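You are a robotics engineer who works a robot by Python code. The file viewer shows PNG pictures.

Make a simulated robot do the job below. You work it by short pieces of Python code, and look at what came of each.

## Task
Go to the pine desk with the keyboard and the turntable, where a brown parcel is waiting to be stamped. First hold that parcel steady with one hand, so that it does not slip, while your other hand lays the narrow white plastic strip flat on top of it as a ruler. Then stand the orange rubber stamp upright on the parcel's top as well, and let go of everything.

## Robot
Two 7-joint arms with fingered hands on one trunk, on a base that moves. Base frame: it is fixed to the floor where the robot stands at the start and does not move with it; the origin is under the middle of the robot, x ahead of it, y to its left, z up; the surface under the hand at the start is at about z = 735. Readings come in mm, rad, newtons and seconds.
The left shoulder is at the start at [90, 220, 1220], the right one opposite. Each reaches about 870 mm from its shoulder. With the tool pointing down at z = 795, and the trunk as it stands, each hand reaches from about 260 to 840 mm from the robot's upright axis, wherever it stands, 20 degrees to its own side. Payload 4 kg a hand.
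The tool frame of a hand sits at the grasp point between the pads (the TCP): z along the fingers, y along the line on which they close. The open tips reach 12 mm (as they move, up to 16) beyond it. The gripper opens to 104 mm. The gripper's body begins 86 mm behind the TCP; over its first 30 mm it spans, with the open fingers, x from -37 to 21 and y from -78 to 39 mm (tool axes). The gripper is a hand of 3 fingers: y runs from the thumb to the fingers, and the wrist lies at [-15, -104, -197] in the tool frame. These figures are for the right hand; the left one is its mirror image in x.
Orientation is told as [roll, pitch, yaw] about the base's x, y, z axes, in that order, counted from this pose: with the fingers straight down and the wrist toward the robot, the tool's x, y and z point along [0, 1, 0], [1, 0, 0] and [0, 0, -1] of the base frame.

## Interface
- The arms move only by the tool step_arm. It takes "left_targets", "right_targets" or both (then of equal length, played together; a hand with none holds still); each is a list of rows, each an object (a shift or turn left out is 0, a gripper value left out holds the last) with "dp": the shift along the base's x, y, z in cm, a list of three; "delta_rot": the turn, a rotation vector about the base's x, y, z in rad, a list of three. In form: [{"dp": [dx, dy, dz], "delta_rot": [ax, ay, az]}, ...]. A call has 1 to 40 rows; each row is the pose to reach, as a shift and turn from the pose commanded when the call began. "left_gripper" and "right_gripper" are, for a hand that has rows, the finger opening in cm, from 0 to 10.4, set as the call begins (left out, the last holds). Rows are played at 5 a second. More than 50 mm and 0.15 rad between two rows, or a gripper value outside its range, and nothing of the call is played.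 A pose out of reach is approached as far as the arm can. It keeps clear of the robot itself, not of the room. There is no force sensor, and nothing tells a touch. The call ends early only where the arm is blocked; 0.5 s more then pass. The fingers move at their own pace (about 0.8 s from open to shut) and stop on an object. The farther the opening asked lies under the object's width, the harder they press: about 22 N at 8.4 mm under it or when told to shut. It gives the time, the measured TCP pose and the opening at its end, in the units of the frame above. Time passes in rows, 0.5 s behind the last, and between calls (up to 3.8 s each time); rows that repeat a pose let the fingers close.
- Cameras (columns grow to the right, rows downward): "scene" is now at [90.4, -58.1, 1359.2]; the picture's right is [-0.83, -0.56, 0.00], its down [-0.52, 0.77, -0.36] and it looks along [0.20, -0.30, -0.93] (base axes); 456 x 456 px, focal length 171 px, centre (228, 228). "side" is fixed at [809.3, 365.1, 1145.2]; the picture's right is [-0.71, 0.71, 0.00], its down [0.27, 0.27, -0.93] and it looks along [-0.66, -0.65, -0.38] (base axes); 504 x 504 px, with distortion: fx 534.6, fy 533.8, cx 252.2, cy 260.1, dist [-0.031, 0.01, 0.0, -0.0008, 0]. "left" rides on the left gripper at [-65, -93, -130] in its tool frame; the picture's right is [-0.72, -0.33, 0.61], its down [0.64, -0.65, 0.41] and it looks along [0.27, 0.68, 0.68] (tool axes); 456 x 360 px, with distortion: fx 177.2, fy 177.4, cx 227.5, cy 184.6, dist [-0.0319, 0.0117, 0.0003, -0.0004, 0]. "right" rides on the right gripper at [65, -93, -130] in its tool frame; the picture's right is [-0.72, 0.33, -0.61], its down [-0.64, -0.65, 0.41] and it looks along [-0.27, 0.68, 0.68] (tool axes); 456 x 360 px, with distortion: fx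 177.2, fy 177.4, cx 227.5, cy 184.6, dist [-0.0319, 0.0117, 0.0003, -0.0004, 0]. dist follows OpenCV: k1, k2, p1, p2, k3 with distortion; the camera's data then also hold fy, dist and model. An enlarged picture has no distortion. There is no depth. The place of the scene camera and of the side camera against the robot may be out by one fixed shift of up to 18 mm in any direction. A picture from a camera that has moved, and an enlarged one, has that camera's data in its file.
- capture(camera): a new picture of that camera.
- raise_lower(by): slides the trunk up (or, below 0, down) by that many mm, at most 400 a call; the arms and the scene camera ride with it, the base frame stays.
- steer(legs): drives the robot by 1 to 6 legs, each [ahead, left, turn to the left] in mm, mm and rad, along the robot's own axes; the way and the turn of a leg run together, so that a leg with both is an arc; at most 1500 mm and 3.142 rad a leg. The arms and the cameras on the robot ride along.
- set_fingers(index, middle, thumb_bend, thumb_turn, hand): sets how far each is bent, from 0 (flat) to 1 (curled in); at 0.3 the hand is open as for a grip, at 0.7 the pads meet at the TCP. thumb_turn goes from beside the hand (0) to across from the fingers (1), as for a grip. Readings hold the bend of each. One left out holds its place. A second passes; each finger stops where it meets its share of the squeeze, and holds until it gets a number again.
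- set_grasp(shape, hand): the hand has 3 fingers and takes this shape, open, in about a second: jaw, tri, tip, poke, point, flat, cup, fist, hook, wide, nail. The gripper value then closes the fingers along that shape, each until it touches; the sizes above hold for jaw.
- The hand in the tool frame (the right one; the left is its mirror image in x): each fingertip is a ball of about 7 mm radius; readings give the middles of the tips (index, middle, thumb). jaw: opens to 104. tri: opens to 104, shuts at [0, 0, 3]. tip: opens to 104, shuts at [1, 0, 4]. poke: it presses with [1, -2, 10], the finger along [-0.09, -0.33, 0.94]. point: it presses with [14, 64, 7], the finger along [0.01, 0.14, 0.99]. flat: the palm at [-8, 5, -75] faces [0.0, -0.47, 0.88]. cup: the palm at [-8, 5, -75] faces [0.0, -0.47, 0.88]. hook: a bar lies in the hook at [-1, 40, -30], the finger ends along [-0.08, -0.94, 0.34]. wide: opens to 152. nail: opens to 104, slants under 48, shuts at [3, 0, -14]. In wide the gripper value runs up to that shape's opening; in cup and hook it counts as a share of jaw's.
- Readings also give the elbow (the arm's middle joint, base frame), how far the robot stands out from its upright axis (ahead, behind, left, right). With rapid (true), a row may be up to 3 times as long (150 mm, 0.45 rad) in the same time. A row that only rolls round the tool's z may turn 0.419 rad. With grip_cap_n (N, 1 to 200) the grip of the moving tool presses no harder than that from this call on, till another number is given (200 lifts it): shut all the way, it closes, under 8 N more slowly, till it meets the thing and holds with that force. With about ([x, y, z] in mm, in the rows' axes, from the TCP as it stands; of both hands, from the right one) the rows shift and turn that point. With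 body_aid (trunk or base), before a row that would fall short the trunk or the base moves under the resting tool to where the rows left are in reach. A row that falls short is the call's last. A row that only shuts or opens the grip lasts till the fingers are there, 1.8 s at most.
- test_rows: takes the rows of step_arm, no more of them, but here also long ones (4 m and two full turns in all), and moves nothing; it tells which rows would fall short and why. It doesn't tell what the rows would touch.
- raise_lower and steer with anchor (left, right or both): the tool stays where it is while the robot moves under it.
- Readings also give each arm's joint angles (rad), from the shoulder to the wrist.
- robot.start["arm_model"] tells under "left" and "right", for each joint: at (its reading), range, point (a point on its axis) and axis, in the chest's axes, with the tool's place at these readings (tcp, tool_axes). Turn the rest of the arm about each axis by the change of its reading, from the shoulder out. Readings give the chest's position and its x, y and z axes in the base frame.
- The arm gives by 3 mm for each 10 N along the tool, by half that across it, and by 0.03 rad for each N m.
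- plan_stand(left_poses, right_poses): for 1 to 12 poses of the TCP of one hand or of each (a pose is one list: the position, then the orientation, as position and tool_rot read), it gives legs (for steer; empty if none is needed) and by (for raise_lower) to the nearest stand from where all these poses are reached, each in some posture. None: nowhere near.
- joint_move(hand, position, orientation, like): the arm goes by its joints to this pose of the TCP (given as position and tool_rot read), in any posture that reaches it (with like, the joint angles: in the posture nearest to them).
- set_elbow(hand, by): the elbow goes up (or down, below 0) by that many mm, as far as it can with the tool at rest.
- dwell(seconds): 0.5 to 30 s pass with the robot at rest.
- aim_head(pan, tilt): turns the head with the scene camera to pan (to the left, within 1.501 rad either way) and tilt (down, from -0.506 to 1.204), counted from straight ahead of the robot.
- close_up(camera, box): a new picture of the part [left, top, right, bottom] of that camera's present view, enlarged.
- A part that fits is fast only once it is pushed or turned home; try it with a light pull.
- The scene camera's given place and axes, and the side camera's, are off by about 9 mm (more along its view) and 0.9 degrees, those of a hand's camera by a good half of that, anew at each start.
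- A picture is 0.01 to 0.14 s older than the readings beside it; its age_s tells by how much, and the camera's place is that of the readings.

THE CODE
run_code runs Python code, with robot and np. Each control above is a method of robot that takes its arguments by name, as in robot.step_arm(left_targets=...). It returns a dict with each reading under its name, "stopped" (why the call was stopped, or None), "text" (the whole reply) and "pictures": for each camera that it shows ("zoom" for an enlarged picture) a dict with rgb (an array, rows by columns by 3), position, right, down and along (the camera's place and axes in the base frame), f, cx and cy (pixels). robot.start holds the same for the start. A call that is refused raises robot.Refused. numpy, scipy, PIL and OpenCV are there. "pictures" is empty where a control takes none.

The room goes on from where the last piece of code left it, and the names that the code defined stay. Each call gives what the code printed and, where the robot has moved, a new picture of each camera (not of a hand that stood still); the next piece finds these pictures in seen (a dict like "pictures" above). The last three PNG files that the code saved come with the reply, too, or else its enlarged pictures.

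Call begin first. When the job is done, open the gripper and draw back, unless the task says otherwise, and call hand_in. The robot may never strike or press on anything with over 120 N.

Request:
begin()

```text
The code runs in /workdir/runs/start0.
time_s: 0.0
left_position: [542.7, -87.2, 1096.4]
left_tool_rot: [0.0, 0.002, 0.0]
left_finger_gap: 103.7
left_shape: jaw
left_bend: [0.3, 0.3, 0.3, 0.97]
left_fingertips: [[-5.8, 58.1, 2.1], [10.7, 59.3, 4.1], [-0.4, -59.2, 1.8]]
left_joint angles: [1.386, 0.365, -0.899, 1.745, 0.787, -1.873, 1.346]
left_elbow: [406.4, 226.7, 1184.8]
right_position: [394.1, -469.8, 1032.7]
right_tool_rot: [0.001, 0.001, -0.002]
right_finger_gap: 103.6
right_shape: jaw
right_bend: [0.3, 0.3, 0.3, 0.97]
right_fingertips: [[6.0, 57.4, 2.7], [-11.2, 58.3, 3.7], [-0.4, -59.2, 2.5]]
right_joint angles: [0.127, 2.564, -0.82, 2.231, 0.237, 0.14, 1.976]
right_elbow: [68.9, -414.9, 1460.1]
trunk travel left (down, up): [-619.0, 321.0]
robot x, y, heading: [0.7, 1.2, 0.002]
stands out: [619.0, 333.0, 307.0, 535.0]
chest position: [2.1, -2.6, 1203.5]
chest axes: [[1.0, 0.0, -0.0021], [0.0, 1.0, 0.0019], [0.0021, -0.0019, 1.0]]
head pan, tilt: [-0.977, 1.201]
at 0 s; pictures: scene, right, left, side
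```

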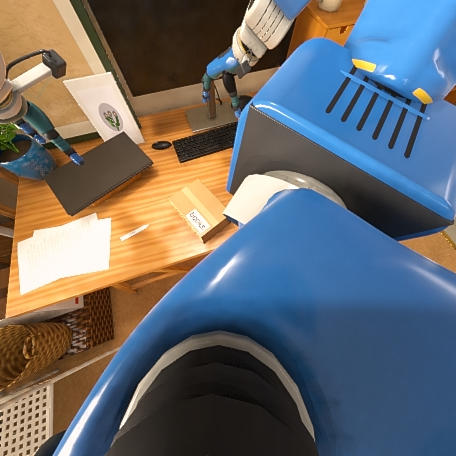

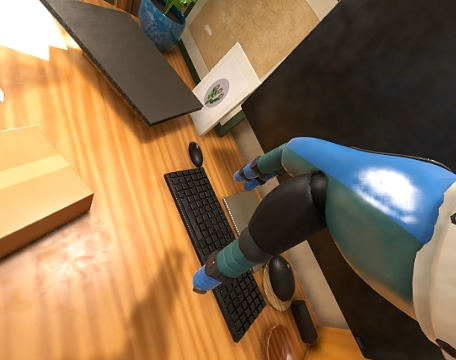

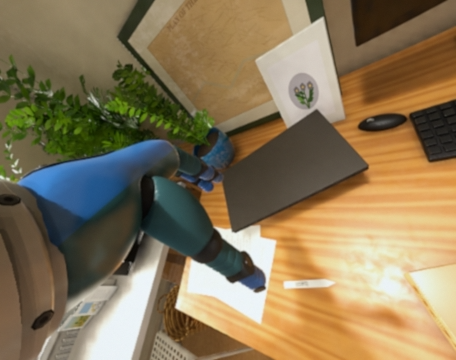

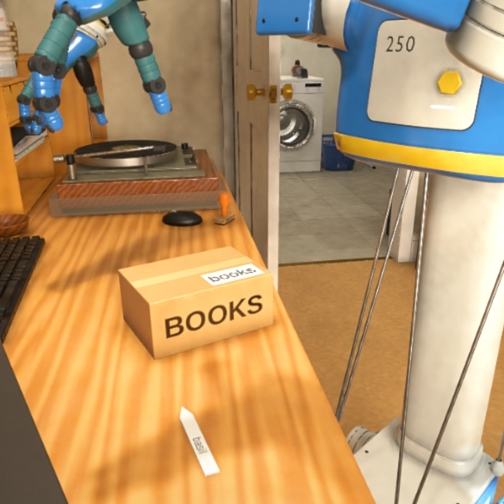

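```python
import numpy as np, cv2
from PIL import Image
print(robot.start.keys())
for k,v in robot.start['pictures'].items():
    print(k,{a:b for a,b in v.items() if a!='rgb'})
print(robot.start['arm_model'])
r=robot.close_up(camera='side',box=[170,170,270,270])
r2=robot.close_up(camera='side',box=[100,220,300,420])
r3=robot.close_up(camera='side',box=[140,380,264,504])
print(r['text'])
```

```text
dict_keys(['stopped', 'text', 'time_s', 'left_position', 'left_tool_rot', 'left_finger_gap', 'left_shape', 'left_bend', 'left_fingertips', 'left_joint angles', 'left_elbow', 'right_position', 'right_tool_rot', 'right_finger_gap', 'right_shape', 'right_bend', 'right_fingertips', 'right_joint angles', 'right_elbow', 'trunk travel left (down, up)', 'robot x, y, heading', 'stands out', 'chest position', 'chest axes', 'head pan, tilt', 'pictures', 'arm_model'])
scene {'position': array([  90.4,  -58.1, 1359.2]), 'right': array([-8.289e-01, -5.595e-01,  7.000e-04]), 'down': array([-0.5222,  0.7732, -0.3598]), 'along': array([ 0.2008, -0.2986, -0.933 ]), 'f': 171.0, 'cx': 228.0, 'cy': 228.0, 'age_s': 0.032}
right {'position': array([ 298.4, -404.5, 1162.9]), 'right': array([ 0.3266, -0.7207,  0.6114]), 'down': array([-0.6525, -0.6399, -0.4058]), 'along': array([ 0.6837, -0.2663, -0.6794]), 'f': 177.2, 'cx': 227.5, 'cy': 184.6, 'fy': 177.4, 'dist': array([-0.0319,  0.0117,  0.0003, -0.0004,  0.    ]), 'model': 'radial', 'age_s': 0.024}
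left {'position': array([ 449.2, -152.1, 1225.7]), 'right': array([-0.3279, -0.7178, -0.6141]), 'down': array([-0.6524,  0.6423, -0.4024]), 'along': array([ 0.6833,  0.2688, -0.6789]), 'f': 177.2, 'cx': 227.5, 'cy': 184.6, 'fy': 177.4, 'dist': array([-0.0319,  0.0117,  0.0003, -0.0004,  0.    ]), 'model': 'radial', 'age_s': 0.021}
side {'position': array([ 809.3,  365.1, 1145.2]), 'right': array([-0.7055,  0.7087,  0.    ]), 'down': array([ 0.2683,  0.2671, -0.9256]), 'along': array([-0.6559, -0.653 , -0.3786]), 'f': 534.6, 'cx': 252.2, 'cy': 260.1, 'fy': 533.8, 'dist': array([-0.031 ,  0.01  ,  0.    , -0.0008,  0.    ]), 'model': 'radial', 'age_s': 0.031}
{'left': {'at': [1.38614, 0.36408, -0.89937, 1.74446, 0.78627, -1.87204, 1.3453], 'range': [[-1.15192, 2.96706], [-0.40143, 2.56563], [-2.56563, 2.56563], [0.03491, 2.51327], [-2.86234, 2.86234], [-2.00713, 2.00713], [-3.00197, 3.00197]], 'point': [[67.5, 157.2, 0.7], [87.8, 222.3, 16.8], [182.0, 233.3, 2.0], [406.7, 231.4, -22.2], [435.5, 134.8, 12.7], [433.5, -67.6, 92.8], [466.8, -67.7, 49.0]], 'axis': [[0.0006, -0.9559, -0.2938], [0.1816, -0.2888, 0.94], [-0.9813, -0.115, 0.1543], [-0.1027, -0.3652, -0.9253], [0.0093, 0.9298, -0.368], [-0.7765, -0.2252, -0.5885], [-0.6044, 0.0022, 0.7967]], 'slides': [False, False, False, False, False, False, False], 'tcp': [538.6, -83.2, -104.1], 'tool_axes': [[0.0, 1.0, -0.0027], [1.0, 0.0, 0.0033], [0.0033, -0.0027, -1.0]]}, 'right': {'at': [0.12723, 2.56354, -0.82048, 2.23001, 0.23684, 0.13998, 1.97641], 'range': [[-1.15192, 2.96706], [-0.40143, 2.56563], [-2.56563, 2.56563], [0.03491, 2.51327], [-2.86234, 2.86234], [-2.00713, 2.00713], [-3.00197, 3.00197]], 'point': [[67.5, -152.8, 1.3], [70.1, -222.7, 1.6], [62.1, -275.2, 81.6], [66.0, -415.1, 259.0], [143.6, -452.1, 195.7],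 [283.4, -480.1, 31.3], [316.6, -480.2, -12.5]], 'axis': [[-0.0006, -0.9548, 0.2973], [-0.9917, -0.0377, -0.1233], [-0.0828, -0.5464, 0.8334], [0.658, 0.5981, 0.4575], [0.6424, -0.1289, -0.7555], [0.7318, 0.3958, 0.5548], [0.6044, -0.0008, -0.7967]], 'slides': [False, False, False, False, False, False, False], 'tcp': [388.4, -465.2, -165.6], 'tool_axes': [[-0.0006, 1.0, -0.0015], [1.0, 0.0006, 0.0032], [0.0032, -0.0015, -1.0]]}}
5.03 times; it has an f, cx and cy of its own
at 0 s; pictures: 002_zoom.png, 003_zoom.png, 004_zoom.png
```

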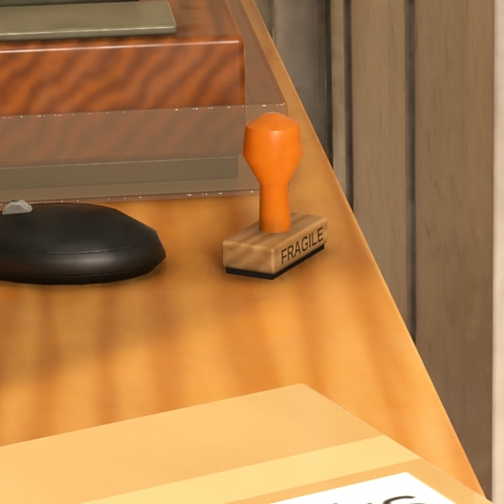

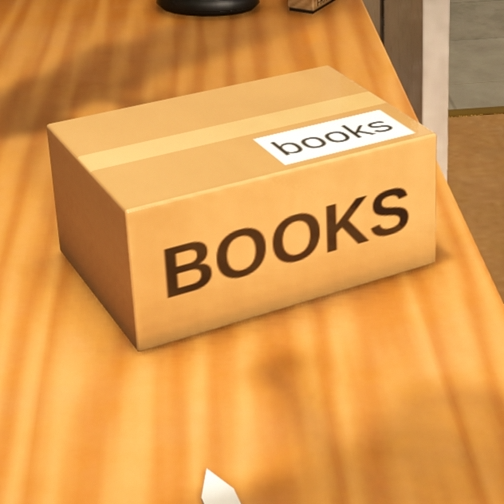

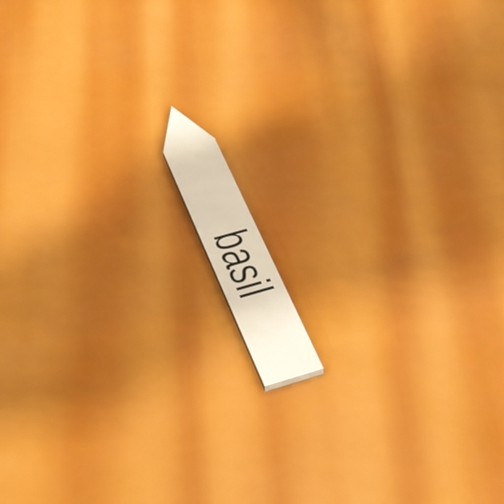

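```python
from scipy.spatial.transform import Rotation as R
np.set_printoptions(precision=1,suppress=True,linewidth=150)
def ray(p,u,v):
    if 'dist' in p and p['dist'] is not None:
        K=np.array([[p['f'],0,p['cx']],[0,p.get('fy',p['f']),p['cy']],[0,0,1.]])
        x,y=cv2.undistortPoints(np.array([[[u,v]]],float),K,np.array(p['dist'],float))[0,0]
    else:
        x=(u-p['cx'])/p['f'];y=(v-p['cy'])/p.get('fy',p['f'])
    d=x*np.array(p['right'])+y*np.array(p['down'])+np.array(p['along'])
    return np.array(p['position'],float),d/np.linalg.norm(d)
def onz(p,u,v,z):
    o,d=ray(p,u,v);return o+d*(z-o[2])/d[2]
def proj(p,X):
    d=np.array(X,float)-p['position'];x=d@p['right']/(d@p['along']);y=d@p['down']/(d@p['along'])
    if 'dist' in p and p['dist'] is not None:
        k1,k2,p1,p2,k3=p['dist'];r2=x*x+y*y;s=1+k1*r2+k2*r2*r2+k3*r2**3
        x,y=x*s+2*p1*x*y+p2*(r2+2*x*x),y*s+p1*(r2+2*y*y)+2*p2*x*y
    return np.array([p['cx']+p['f']*x,p['cy']+p.get('fy',p['f'])*y])
def tri(*obs):
    A=np.zeros((3,3));b=np.zeros(3);rs=[]
    for p,u,v in obs:
        o,d=ray(p,u,v);M=np.eye(3)-np.outer(d,d);A+=M;b+=M@o;rs.append((o,M))
    X=np.linalg.solve(A,b);return X,[round(float(np.linalg.norm(M@(X-o))),1) for o,M in rs]
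S0=robot.start['pictures']
zs=r['pictures']['zoom'];zb=r2['pictures']['zoom'];zl=r3['pictures']['zoom']
print({a:b for a,b in zs.items() if a!='rgb'})
print('stamp',[onz(zs,*q,735) for q in [(225,273),(272,279),(325,248)]])
print('box',[onz(zb,*q,735) for q in [(61,250),(139,351),(435,263)]])
print('strip',[onz(zl,*q,737) for q in [(172,106),(163,152),(216,140),(265,386),(324,370)]])
print('edge',[onz(S0['side'],*q,735) for q in [(370,504),(276,288),(225,175)]])
print('scene edge',[onz(S0['scene'],*q,735) for q in [(6,316),(100,288),(200,256)]])
a=robot.close_up(camera='scene',box=[100,150,250,300])
b=robot.close_up(camera='left',box=[260,220,456,360])
c=robot.close_up(camera='right',box=[0,80,180,280])
```

```text
{'position': array([ 809.3,  365.1, 1145.2]), 'right': array([-0.7,  0.7,  0. ]), 'down': array([ 0.3,  0.3, -0.9]), 'along': array([-0.7, -0.7, -0.4]), 'f': 2688.3, 'cx': 414.0, 'cy': 454.1, 'age_s': 0.031}
stamp [array([  -0.6, -569.9,  735. ]), array([ -10.4, -547.1,  735. ]), array([ -61.5, -564.2,  735. ])]
box [array([ 420.8, -310.6,  735. ]), array([ 454.5, -179.4,  735. ]), array([ 265.5, -130.7,  735. ])]
strip [array([493.5, -69.1, 737. ]), array([508.6, -54.1, 737. ]), array([494.3, -47.4, 737. ]), array([546.6,  36.1, 737. ]), array([532.5,  42.6, 737. ])]
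edge [array([458. , 175.3, 735. ]), array([ 162.5, -218.5,  735. ]), array([-368.1, -934.6,  735. ])]
scene edge [array([652.7, 402.4, 735. ]), array([466.2, 172.5, 735. ]), array([ 248.3, -108.7,  735. ])]
at 0 s; pictures: 005_zoom.png, 006_zoom.png, 007_zoom.png
```

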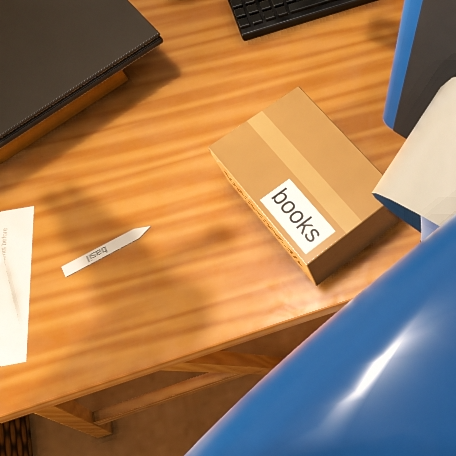

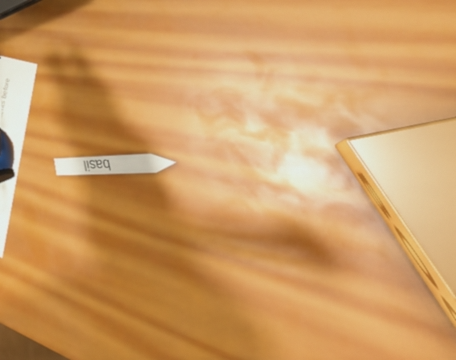

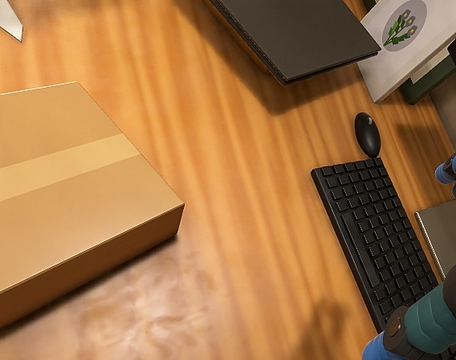

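```python
za=a['pictures']['zoom'];zL=b['pictures']['zoom'];zR=c['pictures']['zoom']
print('tip',tri((zl,172,106),(za,150,226),(zL,177,162),(zR,21,42)))
print('tip hands',tri((zL,177,162),(zR,21,42)))
print('tip side/scene',tri((zl,172,106),(za,150,226)))
print('end1',tri((zl,265,386),(za,62,267),(zL,54,158)))
print('end2',tri((zl,324,370),(za,65,277),(zL,56,175)))
print('A',tri((zb,126,211),(za,209,147),(zL,348,140),(zR,78,81)))
print('A hands',tri((zL,348,140),(zR,78,81)))
print('B',tri((zb,48,124),(za,299,86),(zR,185,203)))
print('C',tri((zb,436,133),(za,307,265)))
print('A0',tri((zb,139,351),(zL,335,145)))
print('B0',tri((zb,61,250),(zR,177,234)))
print('C0',tri((zb,435,263),(za,317,284)))
print('D',onz(zb,329,66,815))
```

```text
tip (array([489.8, -85.2, 732.1]), [8.4, 12.1, 3.5, 3.8])
tip hands (array([491. , -82.2, 733.3]), [1.6, 1.6])
tip side/scene (array([488.2, -90.3, 727.2]), [9.3, 9.3])
end1 (array([545.1,  19.8, 729.3]), [9.8, 13.5, 6.8])
end2 (array([530.9,  27. , 730.1]), [9.9, 13.6, 6.4])
A (array([ 449.7, -196.8,  818.6]), [6.5, 9.3, 2.8, 4.4])
A hands (array([ 451.6, -194.3,  821.8]), [0.0, 0.0])
B (array([ 414. , -331. ,  817.6]), [5.8, 5.2, 4.0])
C (array([ 258.1, -147.7,  818.8]), [7.3, 7.3])
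A0 (array([ 450.2, -192.4,  726.9]), [3.5, 3.5])
B0 (array([ 414.2, -328.3,  725.7]), [3.1, 3.1])
C0 (array([ 259.7, -148.5,  729.4]), [9.7, 9.7])
D [ 218.8 -275.9  815. ]
at 0 s; pictures: none, as the robot has not moved
```

```python
def save(p,name,scale=1):
    im=Image.fromarray(np.array(p['rgb']).astype(np.uint8))
    if scale!=1: im=im.resize((int(im.width*scale),int(im.height*scale)),Image.LANCZOS)
    im.save(name)
H=[]
for i,(pan,tilt) in enumerate([(0.0,1.2),(0.9,1.1),(-1.45,0.8)]):
    q=robot.aim_head(pan=pan,tilt=tilt)
    p=q['pictures'].get('scene') or robot.capture(camera='scene')['pictures']['scene']
    H.append(p);save(p,f'h{i}.png',2)
print(q['text'])
```

```text
time_s: 5.8
left_position: [543.9, -87.3, 1095.4]
left_tool_rot: [0.0, 0.002, 0.0]
left_finger_gap: 103.7
left_shape: jaw
left_bend: [0.3, 0.3, 0.3, 0.97]
left_fingertips: [[-5.8, 58.1, 2.1], [10.7, 59.3, 4.1], [-0.4, -59.2, 1.8]]
left_joint angles: [1.388, 0.363, -0.899, 1.742, 0.787, -1.871, 1.344]
left_elbow: [408.6, 226.3, 1181.7]
right_position: [392.5, -468.5, 1033.7]
right_tool_rot: [0.003, 0.001, -0.002]
right_finger_gap: 103.6
right_shape: jaw
right_bend: [0.3, 0.3, 0.3, 0.97]
right_fingertips: [[6.0, 57.4, 2.7], [-11.2, 58.3, 3.7], [-0.4, -59.2, 2.5]]
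right_joint angles: [0.126, 2.566, -0.819, 2.229, 0.237, 0.143, 1.977]
right_elbow: [69.7, -418.1, 1460.7]
trunk travel left (down, up): [-619.0, 321.0]
robot x, y, heading: [0.7, 1.2, 0.002]
stands out: [620.0, 333.0, 307.0, 535.0]
chest position: [2.1, -2.6, 1203.5]
chest axes: [[1.0, 0.0, -0.0021], [0.0, 1.0, 0.0019], [0.0021, -0.0019, 1.0]]
head pan, tilt: [-1.452, 0.799]
at 6 s; pictures: scene, side, h0.png, h1.png, h2.png
```

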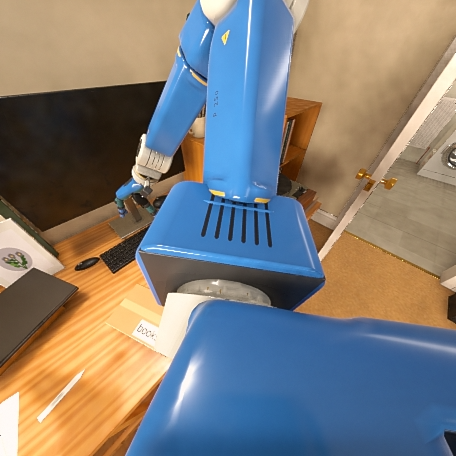

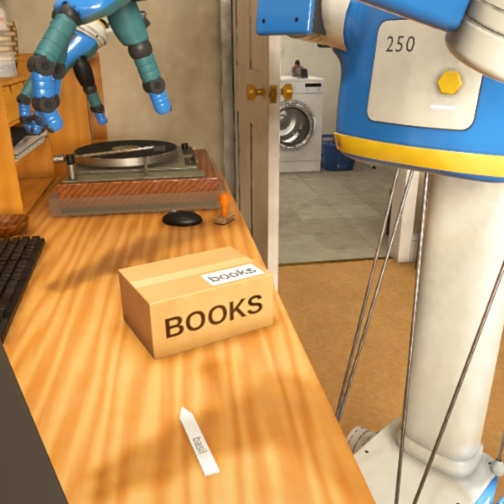

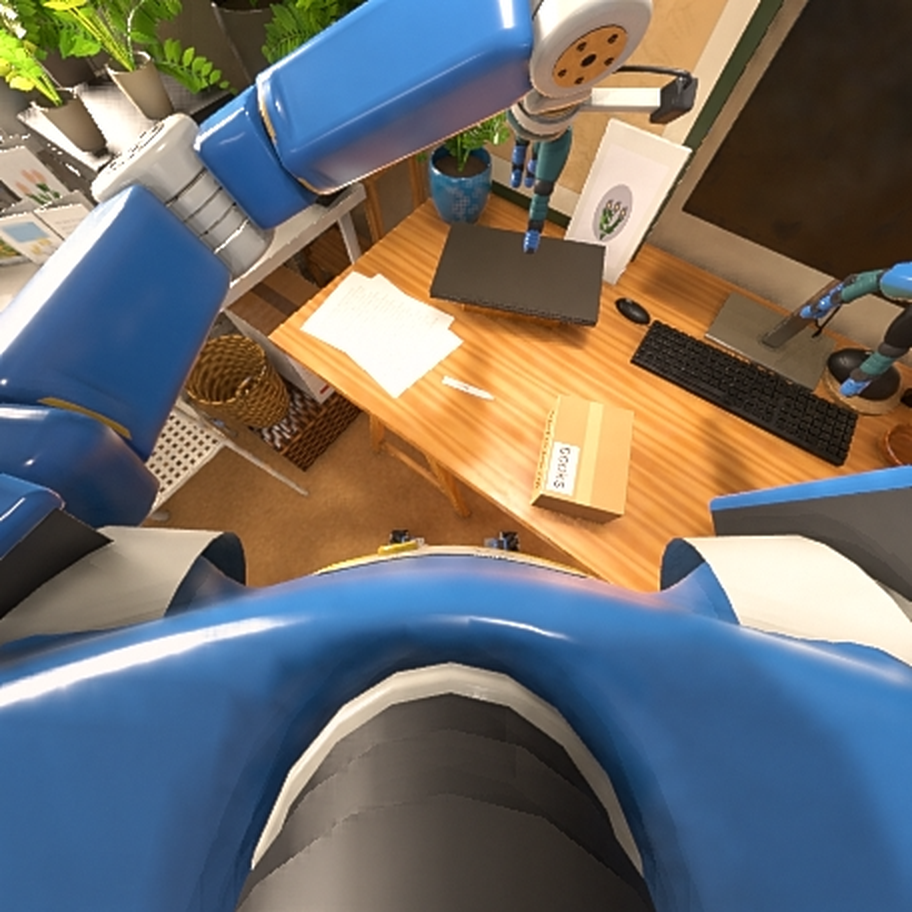

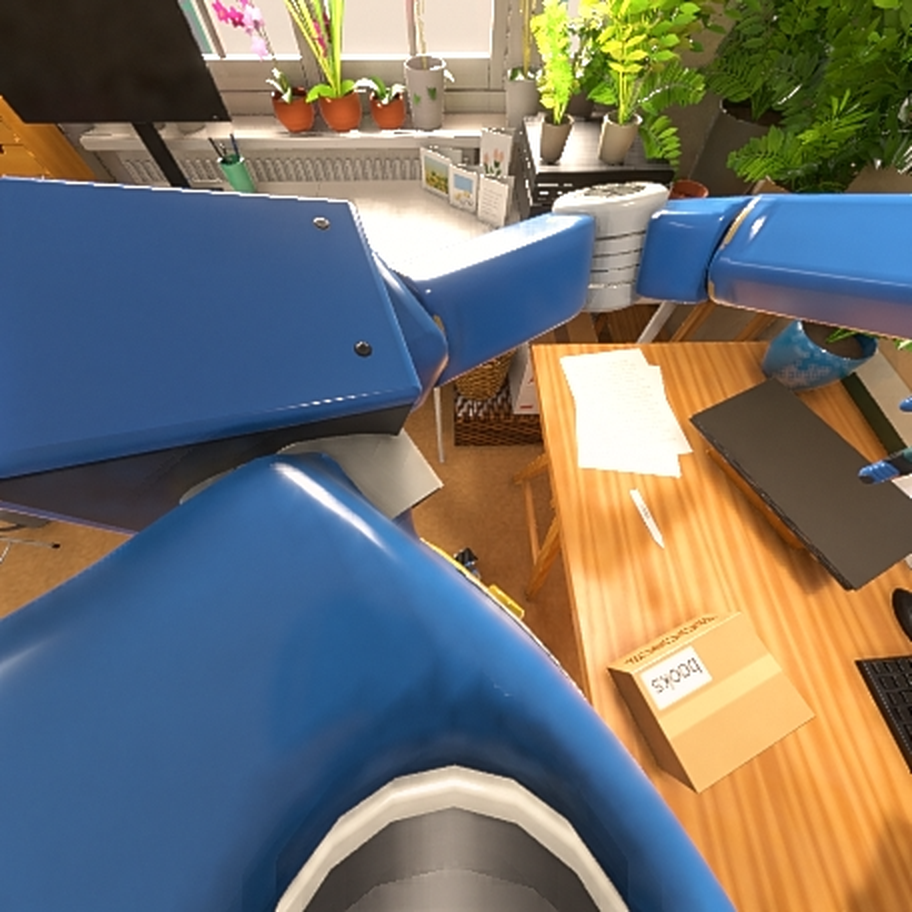

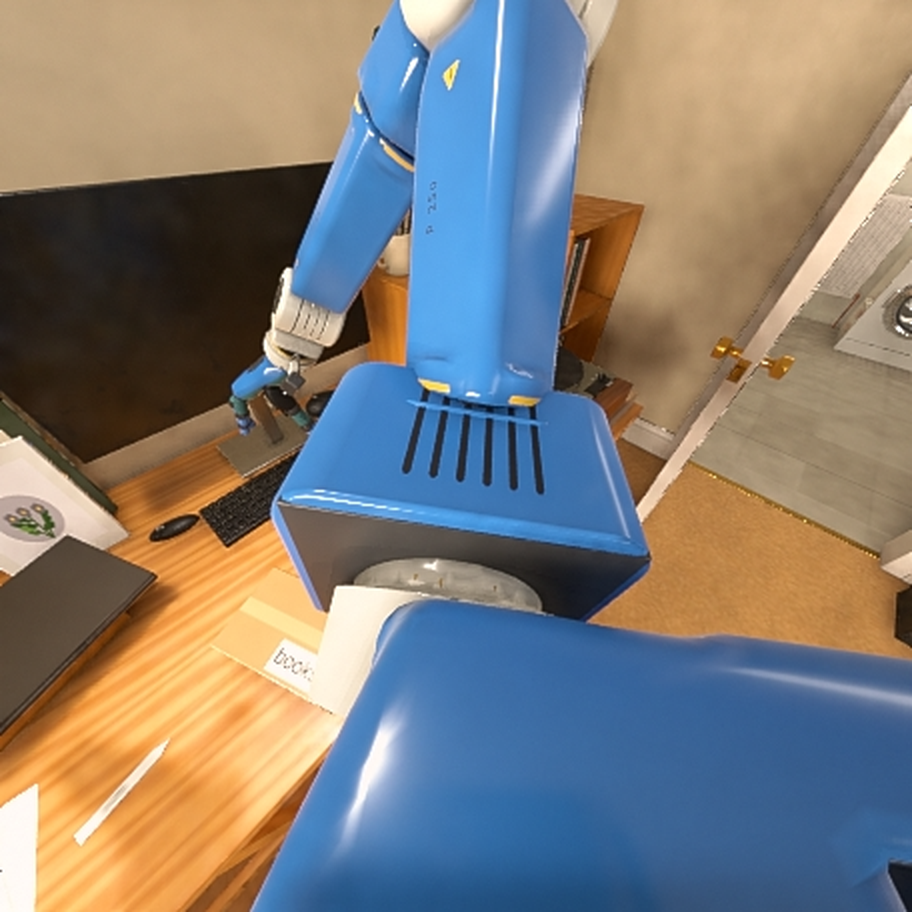

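```python
th=np.radians(-38.3);nU=np.array([np.cos(th),np.sin(th),0]);nV=np.array([-np.sin(th),np.cos(th),0])
def uv(X): return np.array([X@nU,X@nV,X[2]])
print('trestle foot',uv(onz(H[0],466/2,515/2,0)),uv(onz(H[0],378/2,450/2,0)),uv(onz(H[1],528/2,598/2,0)))
print('edge',[uv(onz(H[0],u/2,v/2,735)) for u,v in [(270,337),(430,452),(600,572)]])
print('laptop stand',[uv(onz(H[0],u/2,v/2,800)) for u,v in [(430,293),(598,322)]])
print('laptop', tri((H[0],598/2,322/2),(S0['right'],150,123),(S0['left'],368,166)))
print('laptop2', tri((H[0],430/2,293/2),(S0['left'],233,231)))
print('paper',[onz(H[0],u/2,v/2,735) for u,v in [(395,398),(462,342)]])
print('monitor',uv(tri((H[0],683/2,209/2),(S0['right'],241,108),(S0['left'],356,46))[0]))
print('hutch', uv(onz(S0['side'],20,215,735)))
print('turntable',[uv(onz(S0['side'],*q,735)) for q in [(50,216),(225,209)]])
print('mouse',[uv(onz(S0['side'],*q,735)) for q in [(163,222),(202,222)]])
print('stamp',uv(np.array([-30,-570,735.])))
import inspect
print([m for m in dir(robot) if not m.startswith('_')])
```

```text
trestle foot [333.1 211.4   0. ] [321.8 679.4   0. ] [306.3 211.8   0. ]
edge [array([251.4, 732. , 735. ]), array([259.6, 267.8, 735. ]), array([ 269.4, -106.3,  735. ])]
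laptop stand [array([525.5, 482.9, 800. ]), array([678.9, 159.7, 800. ])]
laptop (array([ 623.5, -288.1,  816.8]), [5.3, 3.4, 2.2])
laptop2 (array([700.3,  54.7, 816.5]), [5.0, 5.0])
paper [array([491.7, 125.7, 735. ]), array([635.6, -15.8, 735. ])]
monitor [879.7 151.7 935.8]
hutch [ 845.6 -583.   735. ]
turntable [array([ 766.4, -564.5,  735. ]), array([ 318.6, -571.4,  735. ])]
mouse [array([ 477.8, -479.5,  735. ]), array([ 382.6, -468. ,  735. ])]
stamp [ 329.7 -465.9  735. ]
['Refused', 'start']
at 6 s; pictures: none, as the robot has not moved
```

```python
from scipy.optimize import least_squares
AM=robot.start['arm_model']
R0=np.array([[0,1,0],[1,0,0],[0,0,-1.]]).T
def Rtool(rpy): return R.from_euler('xyz',rpy).as_matrix()@R0
def rpy_of(M): return R.from_matrix(M@R0.T).as_euler('xyz')
def fk(h,q):
    m=AM[h];Rm=np.eye(3);t=np.zeros(3);pts=[]
    for i in range(7):
        p=np.array(m['point'][i]);ax=np.array(m['axis'][i]);ax=ax/np.linalg.norm(ax)
        pts.append(Rm@p+t)
        Ri=R.from_rotvec(ax*(q[i]-m['at'][i])).as_matrix()
        t=t+Rm@(p-Ri@p);Rm=Rm@Ri
    return Rm@np.array(m['tcp'])+t,Rm@np.array(m['tool_axes']).T,np.array(pts)
def Rz(a): return R.from_euler('z',a).as_matrix()
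def ik(h,pos,M,stand=(0,0,0),cz=1203.5,n=12,seed=0,q0=None):
    Rb=Rz(stand[2]);p=Rb.T@(np.array(pos)-np.array([stand[0],stand[1],cz]));Mb=Rb.T@M
    rg=np.array(AM[h]['range']);mid=rg.mean(1);hw=(rg[:,1]-rg[:,0])/2
    rng=np.random.default_rng(seed);out=[]
    def f(q):
        a,b,_=fk(h,q)
        return np.r_[(a-p)/2,R.from_matrix(b@Mb.T).as_rotvec()*200,1.0*((q-mid)/hw)**3]
    for k in range(n):
        s=np.clip(q0,rg[:,0]+1e-3,rg[:,1]-1e-3) if (q0 is not None and k==0) else mid+hw*rng.uniform(-.7,.7,7)
        o=least_squares(f,s,bounds=(rg[:,0],rg[:,1]),max_nfev=60)
        if np.linalg.norm(o.fun[:6])<1.0:
            mg=np.min(np.minimum(o.x-rg[:,0],rg[:,1]-o.x))
            if not any(np.abs(o.x-z[1]).max()<0.3 for z in out): out.append((mg,o.x,fk(h,o.x)[2][3]+[0,0,cz]))
    return sorted(out,key=lambda z:-z[0])
def show(name,sol):
    print(name)
    for mg,q,e in sol[:3]: print('   margin %.2f'%mg,[round(float(x),2) for x in q],'elbow',e)
import time
t0=time.time()
d=np.radians
show('R strip now',ik('right',[514,-28,750],Rtool([0,0,d(-23.7)]),n=6))
show('L strip now',ik('left',[514,-28,750],Rtool([0,0,d(-23.7)]),n=6))
print(time.time()-t0)
st=(*( -70*nU-40*nV)[:2],d(-38))
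print(st)
show('R strip',ik('right',[514,-28,750],Rtool([0,0,d(-23.7)]),st,n=6))
show('L hold far',ik('left',[410,-257,800],Rtool([0,0,d(-104)]),st,n=6))
show('L hold near',ik('left',[263,-221,800],Rtool([0,0,d(-104)]),st,n=6))
show('R lay 76',ik('right',[320,-260,835],Rtool([0,0,d(76)]),st,n=6))
show('R lay -14',ik('right',[290,-230,835],Rtool([0,0,d(-14)]),st,n=6))
show('R stamp',ik('right',[-30,-570,790],Rtool([0,0,d(-38)]),st,n=6))
print(time.time()-t0)
```

```text
R strip now
   margin 0.47 [0.92, 0.47, -1.43, 1.66, 0.36, -1.54, 1.92] elbow [ 342.1 -300.  1038.7]
   margin 0.42 [0.38, 0.18, -0.8, 1.64, -0.22, -1.58, 1.29] elbow [ 212.6 -250.   917.2]
L strip now
   margin 0.85 [0.71, 0.47, -1.18, 1.67, 0.31, -1.08, 0.97] elbow [299.  320.3 992.5]
   margin 0.84 [1.09, 0.54, -1.63, 1.67, 0.41, -0.94, 1.42] elbow [ 367.9  311.3 1087.8]
   margin 0.15 [1.16, 0.53, -1.71, 1.67, -2.72, 0.91, -1.64] elbow [ 377.4  303.7 1105.3]
1.996394157409668
(np.float64(-79.72550720912142), np.float64(11.993477404336481), np.float64(-0.6632251157578453))
R strip
L hold far
   margin 0.42 [0.52, 0.57, -0.59, 1.58, -2.06, 1.13, 2.58] elbow [255.1 368.1 979.2]
   margin 0.37 [1.56, 0.77, -2.2, 1.59, -0.21, 0.11, 1.83] elbow [ 383.8  345.9 1242.3]
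   margin 0.21 [1.66, 0.69, -2.36, 1.58, -2.32, -0.15, -2.23] elbow [ 392.3  317.5 1262.5]
L hold near
   margin 0.46 [1.07, 0.91, -1.61, 2.06, 0.73, -0.59, 0.55] elbow [ 330.1  415.8 1131.8]
   margin 0.40 [1.16, 0.9, -1.72, 2.06, -2.46, 0.54, -2.47] elbow [ 342.   407.6 1151.7]
   margin 0.32 [0.12, 0.3, -0.49, 2.03, -2.49, 1.39, 2.68] elbow [135.7 307.2 900. ]
R lay 76
   margin 1.02 [1.22, 0.61, -1.48, 1.47, -1.15, 0.9, 1.97] elbow [ 382.5 -317.2 1139.2]
   margin 0.82 [1.41, 0.61, -1.75, 1.47, -0.84, 0.73, 1.82] elbow [ 397.1 -299.2 1189.8]
R lay -14
   margin 0.45 [0.96, 0.61, -1.39, 2.06, 0.4, -1.31, 1.32] elbow [ 345.4 -338.8 1068.1]
   margin 0.20 [1.35, 0.61, -1.76, 2.06, -2.66, 1.14, -1.45] elbow [ 392.4 -306.8 1170.2]
R stamp
   margin 0.47 [-0.07, 1.64, -0.72, 2.05, 0.32, -0.43, 1.31] elbow [  81.8 -543.7 1207.6]
   margin 0.31 [-0.36, 1.44, -0.3, 2.03, -2.55, 0.53, -2.27] elbow [  37.  -539.  1156.3]
   margin 0.29 [-0.21, 0.18, 0.55, 2.04, -2.58, 1.37, 2.69] elbow [  23.  -295.2  894.9]
7.354013919830322
at 6 s; pictures: none, as the robot has not moved
```

```python
def st_(q,h=None):
    global last
    last=q
    if q.get('stopped'): print('STOPPED:',q['stopped'])
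    for hh in ([h] if h else ['left','right']):
        print(hh,q[hh+'_position'],'rot',q[hh+'_tool_rot'],'gap',q[hh+'_finger_gap'],'q',q[hh+'_joint angles'],'elbow',q[hh+'_elbow'])
    print('t',q['time_s'],'base',q['robot x, y, heading'],'chest',q['chest position'])
q=robot.set_elbow(hand='right',by=-250)
st_(q);print(q['text'])
q=robot.aim_head(pan=-0.6,tilt=1.0)
```

```text
left [543.9, -87.5, 1095.4] rot [0.0, 0.002, 0.0] gap 103.7 q [1.386, 0.363, -0.899, 1.742, 0.787, -1.871, 1.344] elbow [408.6, 226.3, 1181.7]
right [392.5, -468.4, 1033.6] rot [0.003, 0.001, -0.002] gap 103.6 q [0.351, 2.463, -0.93, 2.239, -0.799, 0.19, 2.937] elbow [39.8, -444.0, 1433.2]
t 7.5 base [0.7, 1.2, 0.002] chest [2.0, -2.9, 1203.8]
time_s: 7.5
left_position: [543.9, -87.5, 1095.4]
left_tool_rot: [0.0, 0.002, 0.0]
left_finger_gap: 103.7
left_shape: jaw
left_bend: [0.3, 0.3, 0.3, 0.97]
left_fingertips: [[-5.8, 58.1, 2.1], [10.7, 59.3, 4.1], [-0.4, -59.2, 1.8]]
left_joint angles: [1.386, 0.363, -0.899, 1.742, 0.787, -1.871, 1.344]
left_elbow: [408.6, 226.3, 1181.7]
right_position: [392.5, -468.4, 1033.6]
right_tool_rot: [0.003, 0.001, -0.002]
right_finger_gap: 103.6
right_shape: jaw
right_bend: [0.3, 0.3, 0.3, 0.97]
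right_fingertips: [[6.0, 57.4, 2.7], [-11.2, 58.3, 3.7], [-0.4, -59.2, 2.5]]
right_joint angles: [0.351, 2.463, -0.93, 2.239, -0.799, 0.19, 2.937]
right_elbow: [39.8, -444.0, 1433.2]
right hand out of reach, approached as far as the arm can: row 1
trunk travel left (down, up): [-619.0, 321.0]
robot x, y, heading: [0.7, 1.2, 0.002]
stands out: [620.0, 333.0, 307.0, 542.0]
chest position: [2.0, -2.9, 1203.8]
chest axes: [[1.0, 0.0, -0.002], [0.0, 1.0, 0.0021], [0.002, -0.0021, 1.0]]
head pan, tilt: [-1.452, 0.799]
at 9 s; pictures: scene, side
```

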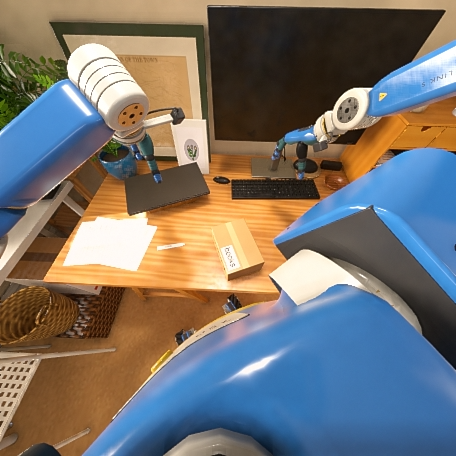

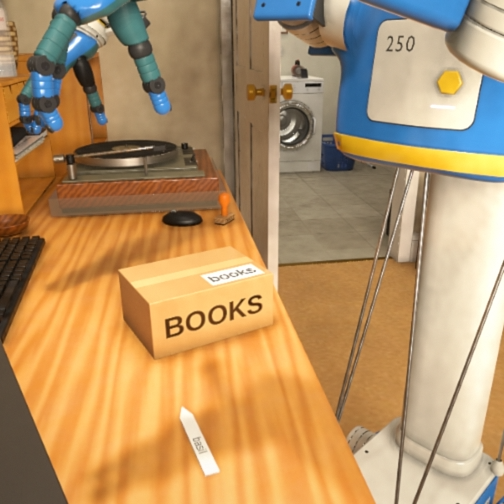

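```python
H.append(seen['scene'])
show('R here',ik('right',[392,-468,1033],Rtool([0,0,0]),n=12))
show('R lower',ik('right',[392,-440,960],Rtool([0,0,0]),n=12))
for st in [(0,0,0),(*(-50*nU-40*nV)[:2],d(-20)),(*(-50*nU-40*nV)[:2],d(-38))]:
    print('STAND',st)
    show('L hold far',ik('left',[410,-257,800],Rtool([0,0,d(-104)]),st,n=5))
    show('R lay 76',ik('right',[320,-260,835],Rtool([0,0,d(76)]),st,n=5))
    show('R stamp',ik('right',[-30,-570,790],Rtool([0,0,d(-38)]),st,n=5))
```

```text
R here
   margin 0.33 [-0.48, 1.18, 0.73, 2.18, 1.3, -1.32, 0.22] elbow [  -9.7 -522.2 1114.4]
   margin 0.29 [2.09, 0.36, 2.18, 2.23, 1.9, 1.37, 0.95] elbow [ 370.2 -212.9 1383.5]
   margin 0.29 [2.0, 0.3, 2.13, 2.23, -1.2, -1.48, -2.15] elbow [ 383.6 -202.6 1354.2]
R lower
   margin 0.27 [-0.71, 1.33, 0.56, 2.23, -1.98, 0.95, -2.73] elbow [ -24.8 -530.  1168.1]
   margin 0.27 [-0.48, 1.07, 0.53, 2.25, 1.09, -1.21, 0.27] elbow [ -20.3 -507.1 1080.9]
   margin 0.23 [1.79, 0.16, 2.24, 2.28, -0.92, -1.56, -2.17] elbow [ 404.  -178.3 1271.5]
STAND (0, 0, 0)
L hold far
   margin 0.38 [1.53, -0.02, -1.87, 1.14, -0.89, 0.45, 2.33] elbow [ 382.5  105.4 1166.7]
R lay 76
   margin 0.26 [0.02, 1.58, -0.64, 2.25, -1.41, 0.6, 2.2] elbow [  93.7 -542.8 1190.8]
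   margin 0.24 [0.47, 1.69, -1.18, 2.27, -1.29, 0.44, 2.13] elbow [ 125.9 -538.8 1230.8]
   margin 0.00 [1.66, -0.15, 2.57, 2.25, 2.0, 1.73, -0.11] elbow [ 384.5  -96.7 1192.6]
R stamp
   margin 0.57 [-0.43, 1.83, -1.7, 1.95, 1.92, 1.15, 0.19] elbow [  37.8 -537.4 1265.7]
   margin 0.30 [-0.7, -0.1, 1.4, 1.95, -2.02, 1.3, 2.32] elbow [-137.5 -198.4  952.6]
   margin 0.29 [-0.43, -0.11, 1.69, 1.95, 0.98, -1.53, -0.95] elbow [ -70.3 -209.3  912.7]
STAND (np.float64(-64.02997979845975), np.float64(-0.402103231566322), np.float64(-0.3490658503988659))
L hold far
   margin 0.52 [1.56, 0.4, -2.05, 1.34, -0.55, 0.29, 2.12] elbow [ 409.   231.9 1208.6]
   margin 0.43 [0.93, 0.4, -1.09, 1.34, -1.8, 0.92, 2.57] elbow [ 349.4  283.7 1040.6]
R lay 76
   margin 0.66 [0.93, 1.07, -1.29, 1.86, -1.35, 0.81, 2.19] elbow [ 290.  -455.2 1137.6]
   margin 0.65 [1.2, 1.09, -1.63, 1.86, -1.13, 0.62, 2.08] elbow [ 315.2 -443.4 1191.5]
R stamp
   margin 0.39 [-0.48, 0.07, 0.91, 2.12, -2.37, 1.32, 2.61] elbow [ -73.2 -261.   916.3]
   margin 0.38 [-0.07, 1.97, -1.33, 2.13, 2.28, 0.59, -0.37] elbow [  73.3 -528.4 1304. ]
   margin 0.24 [0.14, -0.16, 1.54, 2.14, 0.46, -1.71, -1.07] elbow [ 115.  -200.3  887.7]
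STAND (np.float64(-64.02997979845975), np.float64(-0.402103231566322), np.float64(-0.6632251157578453))
L hold far
   margin 0.42 [0.44, 0.53, -0.52, 1.66, -2.13, 1.19, 2.59] elbow [234.1 363.9 961.9]
   margin 0.33 [1.59, 0.79, -2.23, 1.67, 0.05, 0.05, 1.57] elbow [ 382.1  348.5 1250.3]
R lay 76
   margin 0.92 [1.33, 0.64, -1.65, 1.56, -1.02, 0.75, 1.96] elbow [ 389.7 -316.5 1171.9]
R stamp
   margin 0.42 [-0.14, 1.69, -0.72, 2.09, 0.19, -0.41, 1.46] elbow [  76.3 -543.5 1220.7]
   margin 0.31 [-0.26, 0.17, 0.56, 2.08, -2.55, 1.37, 2.68] elbow [   5.2 -290.2  896.6]
   margin 0.30 [-0.49, 1.41, -0.2, 2.07, -2.57, 0.53, -2.3] elbow [  14.9 -536.2 1154.7]
at 9 s; pictures: none, as the robot has not moved
```

```python
p=H[-1]
print('chair feet',[onz(p,*q,0) for q in [(115,350),(88,430),(10,440)]])
print('trestle feet',[onz(p,*q,0) for q in [(207,301),(146,296)]])
print('base bits',[onz(p,*q,120) for q in [(232,296),(183,332),(153,370)]])
q=robot.aim_head(pan=1.5,tilt=0.7);p=q['pictures']['scene'];save(p,'h0.png',2)
q=robot.aim_head(pan=-0.3,tilt=1.1)
```

```text
chair feet [array([483.4, 601. ,  -0. ]), array([202.4, 818.6,   0. ]), array([ 398.4, 1168.9,    0. ])]
trestle feet [array([401. , -49.4,   0. ]), array([693.7, 315.4,   0. ])]
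base bits [array([ 306.7, -209.3,  120. ]), array([305.5, 167.1, 120. ]), array([234.7, 390.8, 120. ])]
Traceback (most recent call last):
  File "code9", line 6, in <module>
    q=robot.aim_head(pan=1.5,tilt=0.7);p=q['pictures']['scene'];save(p,'h0.png',2)
                                         ~~~~~~~~~~~~~^^^^^^^^^
KeyError: 'scene'
at 11 s; pictures: scene, side
```

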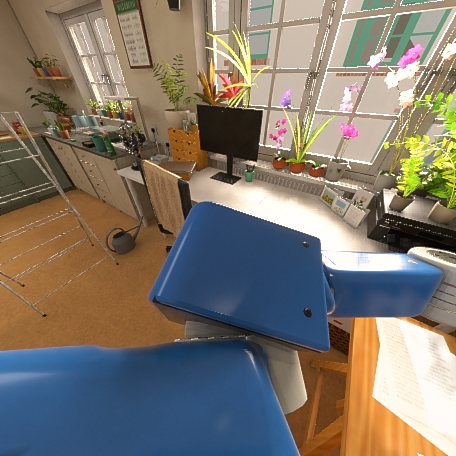

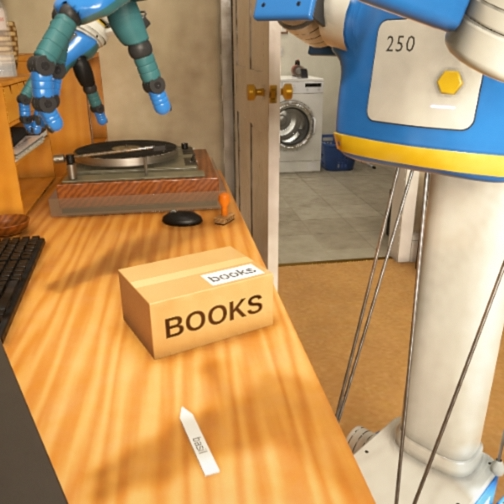

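```python
q=robot.aim_head(pan=-0.1,tilt=1.1)
q=robot.steer(legs=[[-70,0,0]]);st_(q)
if not q['stopped']:
    q=robot.steer(legs=[[0,0,-0.49]]);st_(q)
print(q['text'])
```

```text
left [475.3, -87.6, 1093.5] rot [0.0, 0.004, 0.0] gap 103.7 q [1.386, 0.363, -0.901, 1.738, 0.785, -1.869, 1.342] elbow [337.1, 227.7, 1181.3]
right [324.9, -469.0, 1031.8] rot [0.003, 0.003, -0.002] gap 103.6 q [0.344, 2.461, -0.923, 2.236, -0.799, 0.188, 2.936] elbow [-27.7, -446.3, 1437.5]
t 15.2 base [-70.7, 0.5, 0.004] chest [-66.8, -1.7, 1203.4]
left [365.9, -334.2, 1096.3] rot [0.005, 0.001, -0.493] gap 103.7 q [1.386, 0.365, -0.901, 1.742, 0.787, -1.871, 1.342] elbow [397.1, 9.1, 1178.2]
right [53.6, -601.1, 1032.8] rot [0.005, 0.0, -0.494] gap 103.6 q [0.347, 2.463, -0.927, 2.239, -0.798, 0.188, 2.936] elbow [-245.2, -411.6, 1437.0]
t 16.9 base [-68.6, -1.2, -0.491] chest [-69.4, -4.0, 1202.9]
time_s: 16.9
left_position: [365.9, -334.2, 1096.3]
left_tool_rot: [0.005, 0.001, -0.493]
left_finger_gap: 103.7
left_shape: jaw
left_bend: [0.3, 0.3, 0.3, 0.97]
left_fingertips: [[-5.8, 58.1, 2.1], [10.7, 59.3, 4.1], [-0.4, -59.2, 1.8]]
left_joint angles: [1.386, 0.365, -0.901, 1.742, 0.787, -1.871, 1.342]
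left_elbow: [397.1, 9.1, 1178.2]
right_position: [53.6, -601.1, 1032.8]
right_tool_rot: [0.005, 0.0, -0.494]
right_finger_gap: 103.6
right_shape: jaw
right_bend: [0.3, 0.3, 0.3, 0.97]
right_fingertips: [[6.0, 57.4, 2.7], [-11.2, 58.3, 3.7], [-0.4, -59.2, 2.5]]
right_joint angles: [0.347, 2.463, -0.927, 2.239, -0.798, 0.188, 2.936]
right_elbow: [-245.2, -411.6, 1437.0]
trunk travel left (down, up): [-619.0, 321.0]
robot x, y, heading: [-68.6, -1.2, -0.491]
stands out: [619.0, 328.0, 305.0, 543.0]
chest position: [-69.4, -4.0, 1202.9]
chest axes: [[0.8809, -0.4732, -0.0014], [0.4732, 0.8809, 0.0034], [-0.0003, -0.0037, 1.0]]
head pan, tilt: [-0.099, 1.101]
at 17 s; pictures: scene, right, left, side
```

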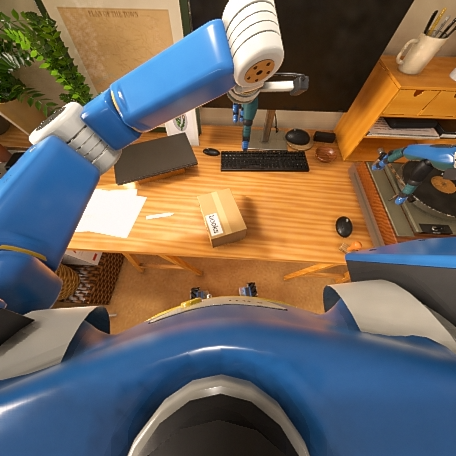

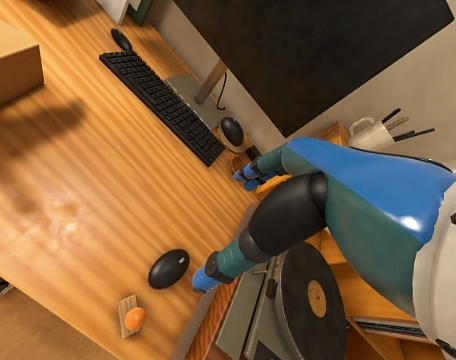

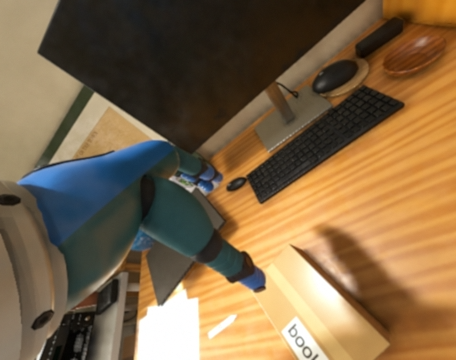

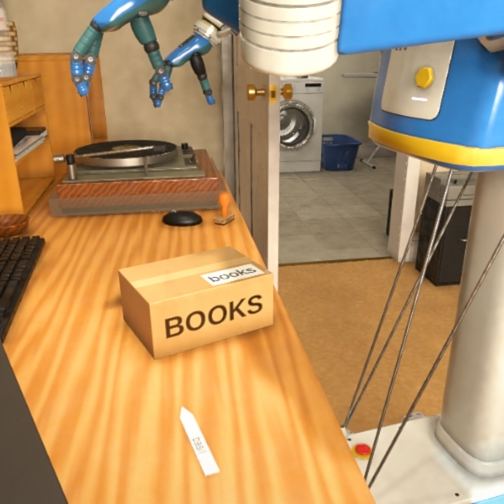

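```python
S1=dict(seen)
zR1=robot.close_up(camera='right',box=[90,265,185,345])['pictures']['zoom']
zL1=robot.close_up(camera='left',box=[195,210,400,360])['pictures']['zoom']
zS1=robot.close_up(camera='scene',box=[140,165,255,280])['pictures']['zoom']
st=(-68.6,-1.2,-0.491)
show('R strip',ik('right',[514,-28,750],Rtool([0,0,d(-23.7)]),st,n=8))
show('R strip low trunk',ik('right',[514,-28,750],Rtool([0,0,d(-23.7)]),st,cz=1120,n=8))
show('R view',ik('right',[150,-520,960],Rtool([0,0,d(-28)]),st,n=12))
show('L hold far',ik('left',[410,-257,800],Rtool([0,0,d(-104)]),st,n=8))
show('L hold near',ik('left',[263,-221,800],Rtool([0,0,d(-104)]),st,n=8))
```

```text
R strip
   margin 0.10 [1.16, -0.3, -1.47, 0.71, 0.49, -1.09, 1.49] elbow [ 313.4  -50.8 1063.7]
   margin 0.09 [1.35, -0.32, -1.82, 0.71, -2.28, 0.98, -1.49] elbow [ 324.6  -36.8 1100.8]
R strip low trunk
   margin 0.25 [1.37, -0.16, -1.5, 1.01, 0.7, -1.24, 1.58] elbow [ 356.8  -73.5 1037.1]
   margin 0.23 [1.58, -0.17, -1.78, 1.01, -2.14, 1.08, -1.42] elbow [ 360.2  -53.9 1088.6]
R view
   margin 0.20 [-0.28, 1.89, -0.05, 2.31, 0.96, -0.69, 1.1] elbow [  91.8 -528.9 1298. ]
   margin 0.20 [-0.26, 1.9, -0.07, 2.31, -2.19, 0.68, -2.03] elbow [  92.8 -527.9 1300.9]
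   margin 0.16 [1.96, -0.12, 2.39, 2.35, -0.82, -1.38, -2.01] elbow [ 372.7  -79.6 1289.4]
L hold far
   margin 0.41 [1.59, 0.57, -2.15, 1.49, -0.34, 0.17, 1.96] elbow [ 403.3  283.7 1231.6]
   margin 0.41 [0.71, 0.5, -0.84, 1.48, -1.97, 1.04, 2.59] elbow [ 304.3  332.  1003.6]
   margin 0.18 [1.72, 0.45, -2.39, 1.48, -2.34, -0.22, -2.14] elbow [ 406.9  238.6 1261.7]
L hold near
   margin 0.54 [1.27, 0.71, -1.78, 1.98, 0.76, -0.5, 0.61] elbow [ 376.9  347.4 1155.3]
   margin 0.45 [1.31, 0.7, -1.83, 1.98, -2.41, 0.47, -2.46] elbow [ 381.8  340.7 1166.6]
   margin 0.32 [0.24, 0.27, -0.66, 1.95, -2.47, 1.37, 2.69] elbow [172.  289.8 905.6]
at 17 s; pictures: 024_zoom.png, 025_zoom.png, 026_zoom.png
```

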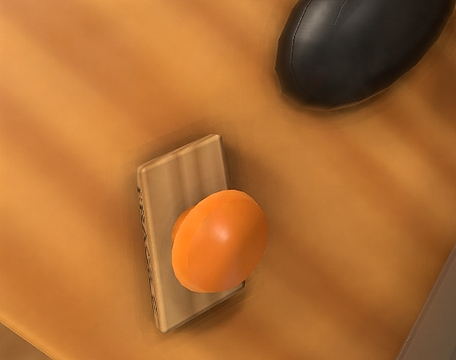

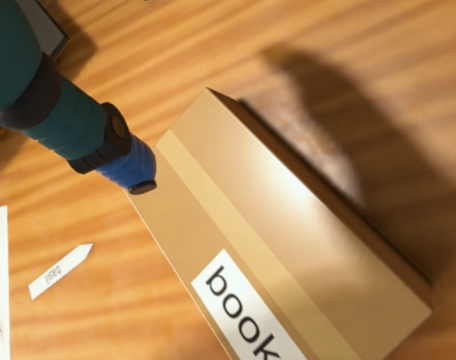

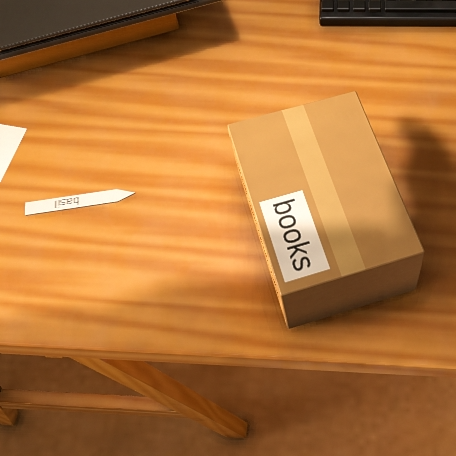

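```python
from scipy.spatial.transform import Slerp
CMD={}
def meas(h,q=None):
    q=q or last
    return np.array(q[h+'_position'],float),Rtool(q[h+'_tool_rot'])
def sync(h): CMD[h]=meas(h)
def mkrows(h,wps,step=25,rstep=0.09,hold=0):
    p0,M0=CMD[h];rows=[];pc,Mc=p0,M0
    for w in wps:
        p=np.array(w[0],float);M=Mc if len(w)<2 or w[1] is None else (Rtool(w[1]) if np.ndim(w[1])==1 else w[1])
        s=w[2] if len(w)>2 else step
        rv=R.from_matrix(M@Mc.T).as_rotvec()
        n=int(max(1,np.ceil(np.linalg.norm(p-pc)/s-1e-6),np.ceil(np.linalg.norm(rv)/rstep)))
        for k in range(1,n+1):
            pk=pc+(p-pc)*k/n;Mk=R.from_rotvec(rv*k/n).as_matrix()@Mc
            rows.append({'dp':[float(x) for x in (pk-p0)/10],'delta_rot':[float(x) for x in R.from_matrix(Mk@M0.T).as_rotvec()]})
        pc,Mc=p,M
    rows+= [rows[-1]]*hold
    return rows,(pc,Mc)
def test(h,wps,**k):
    rows,_=mkrows(h,wps,**k);q=robot.test_rows(**{h+'_targets':rows});print('TEST',len(rows),q['text']);return q
def go(h,wps,grip=None,cap=None,quiet=False,**k):
    rows,end=mkrows(h,wps,**k);kw={h+'_targets':rows}
    if grip is not None: kw[h+'_gripper']=grip
    if cap is not None: kw['grip_cap_n']=cap
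    q=robot.step_arm(**kw);global last;last=q
    extra=[l for l in q['text'].split('\n') if ('reach' in l or 'block' in l or 'short' in l or 'stop' in l)]
    if extra or q['stopped']: print('!!',extra,q['stopped']);sync(h)
    else: CMD[h]=end
    if not quiet: print(h,q[h+'_position'],'rot',q[h+'_tool_rot'],'gap',q[h+'_finger_gap'],'q',q[h+'_joint angles'],'elbow',q[h+'_elbow'],'t',q['time_s'])
    return q
sync('left');sync('right')
test('left',[([290,-225,980],[0,0,d(-104)])])
```

```text
TEST 15 every row is in reach
left fingertips at the last pose, as now bent (base frame): [[272.0, -278.0, 978.0], [288.0, -283.0, 977.0], [306.0, -166.0, 979.0]]
at 17 s; pictures: scene, side
```

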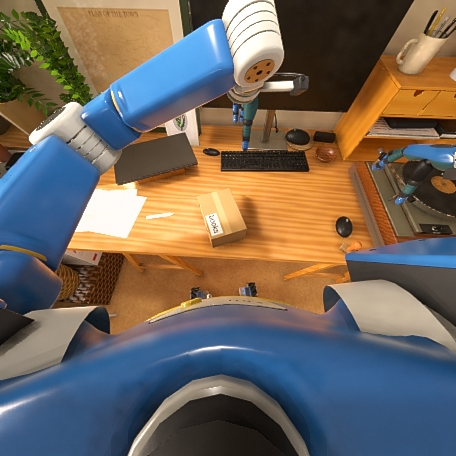

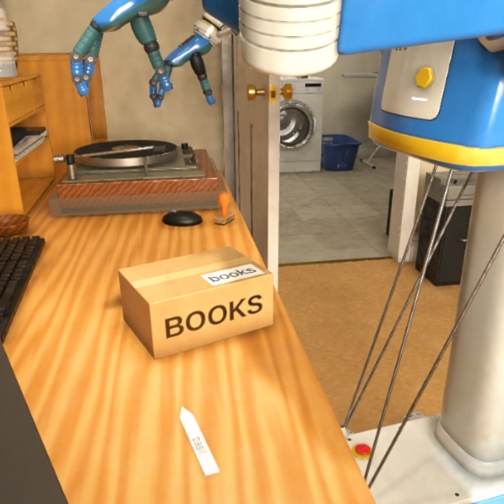

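```python
q=go('left',[([285,-175,960],[0,0,d(-104)])])
q=robot.set_grasp(shape='wide',hand='left');last=q
print(q['left_finger_gap'],q['left_bend'],q['left_fingertips'])
VL=[]
def snap(cam,lst=None,name=None,scale=2):
    q=robot.capture(camera=cam);p=q['pictures'][cam]
    if lst is not None: lst.append(p)
    if name: save(p,name,scale)
    return p
p=snap('left',VL,'v0.png')
```

```text
left [286.3, -174.5, 960.7] rot [-0.001, -0.004, -1.816] gap 103.7 q [0.881, 0.927, -0.929, 2.293, 1.232, -1.108, 0.108] elbow [405.7, 232.3, 1110.6] t 21.3
151.6 [0.15, 0.17, 0.0, 1.0] [[-5.4, 80.7, -13.6], [10.6, 82.6, -12.5], [0.1, -82.9, -13.7]]
at 22 s; pictures: scene, left, side, v0.png
```

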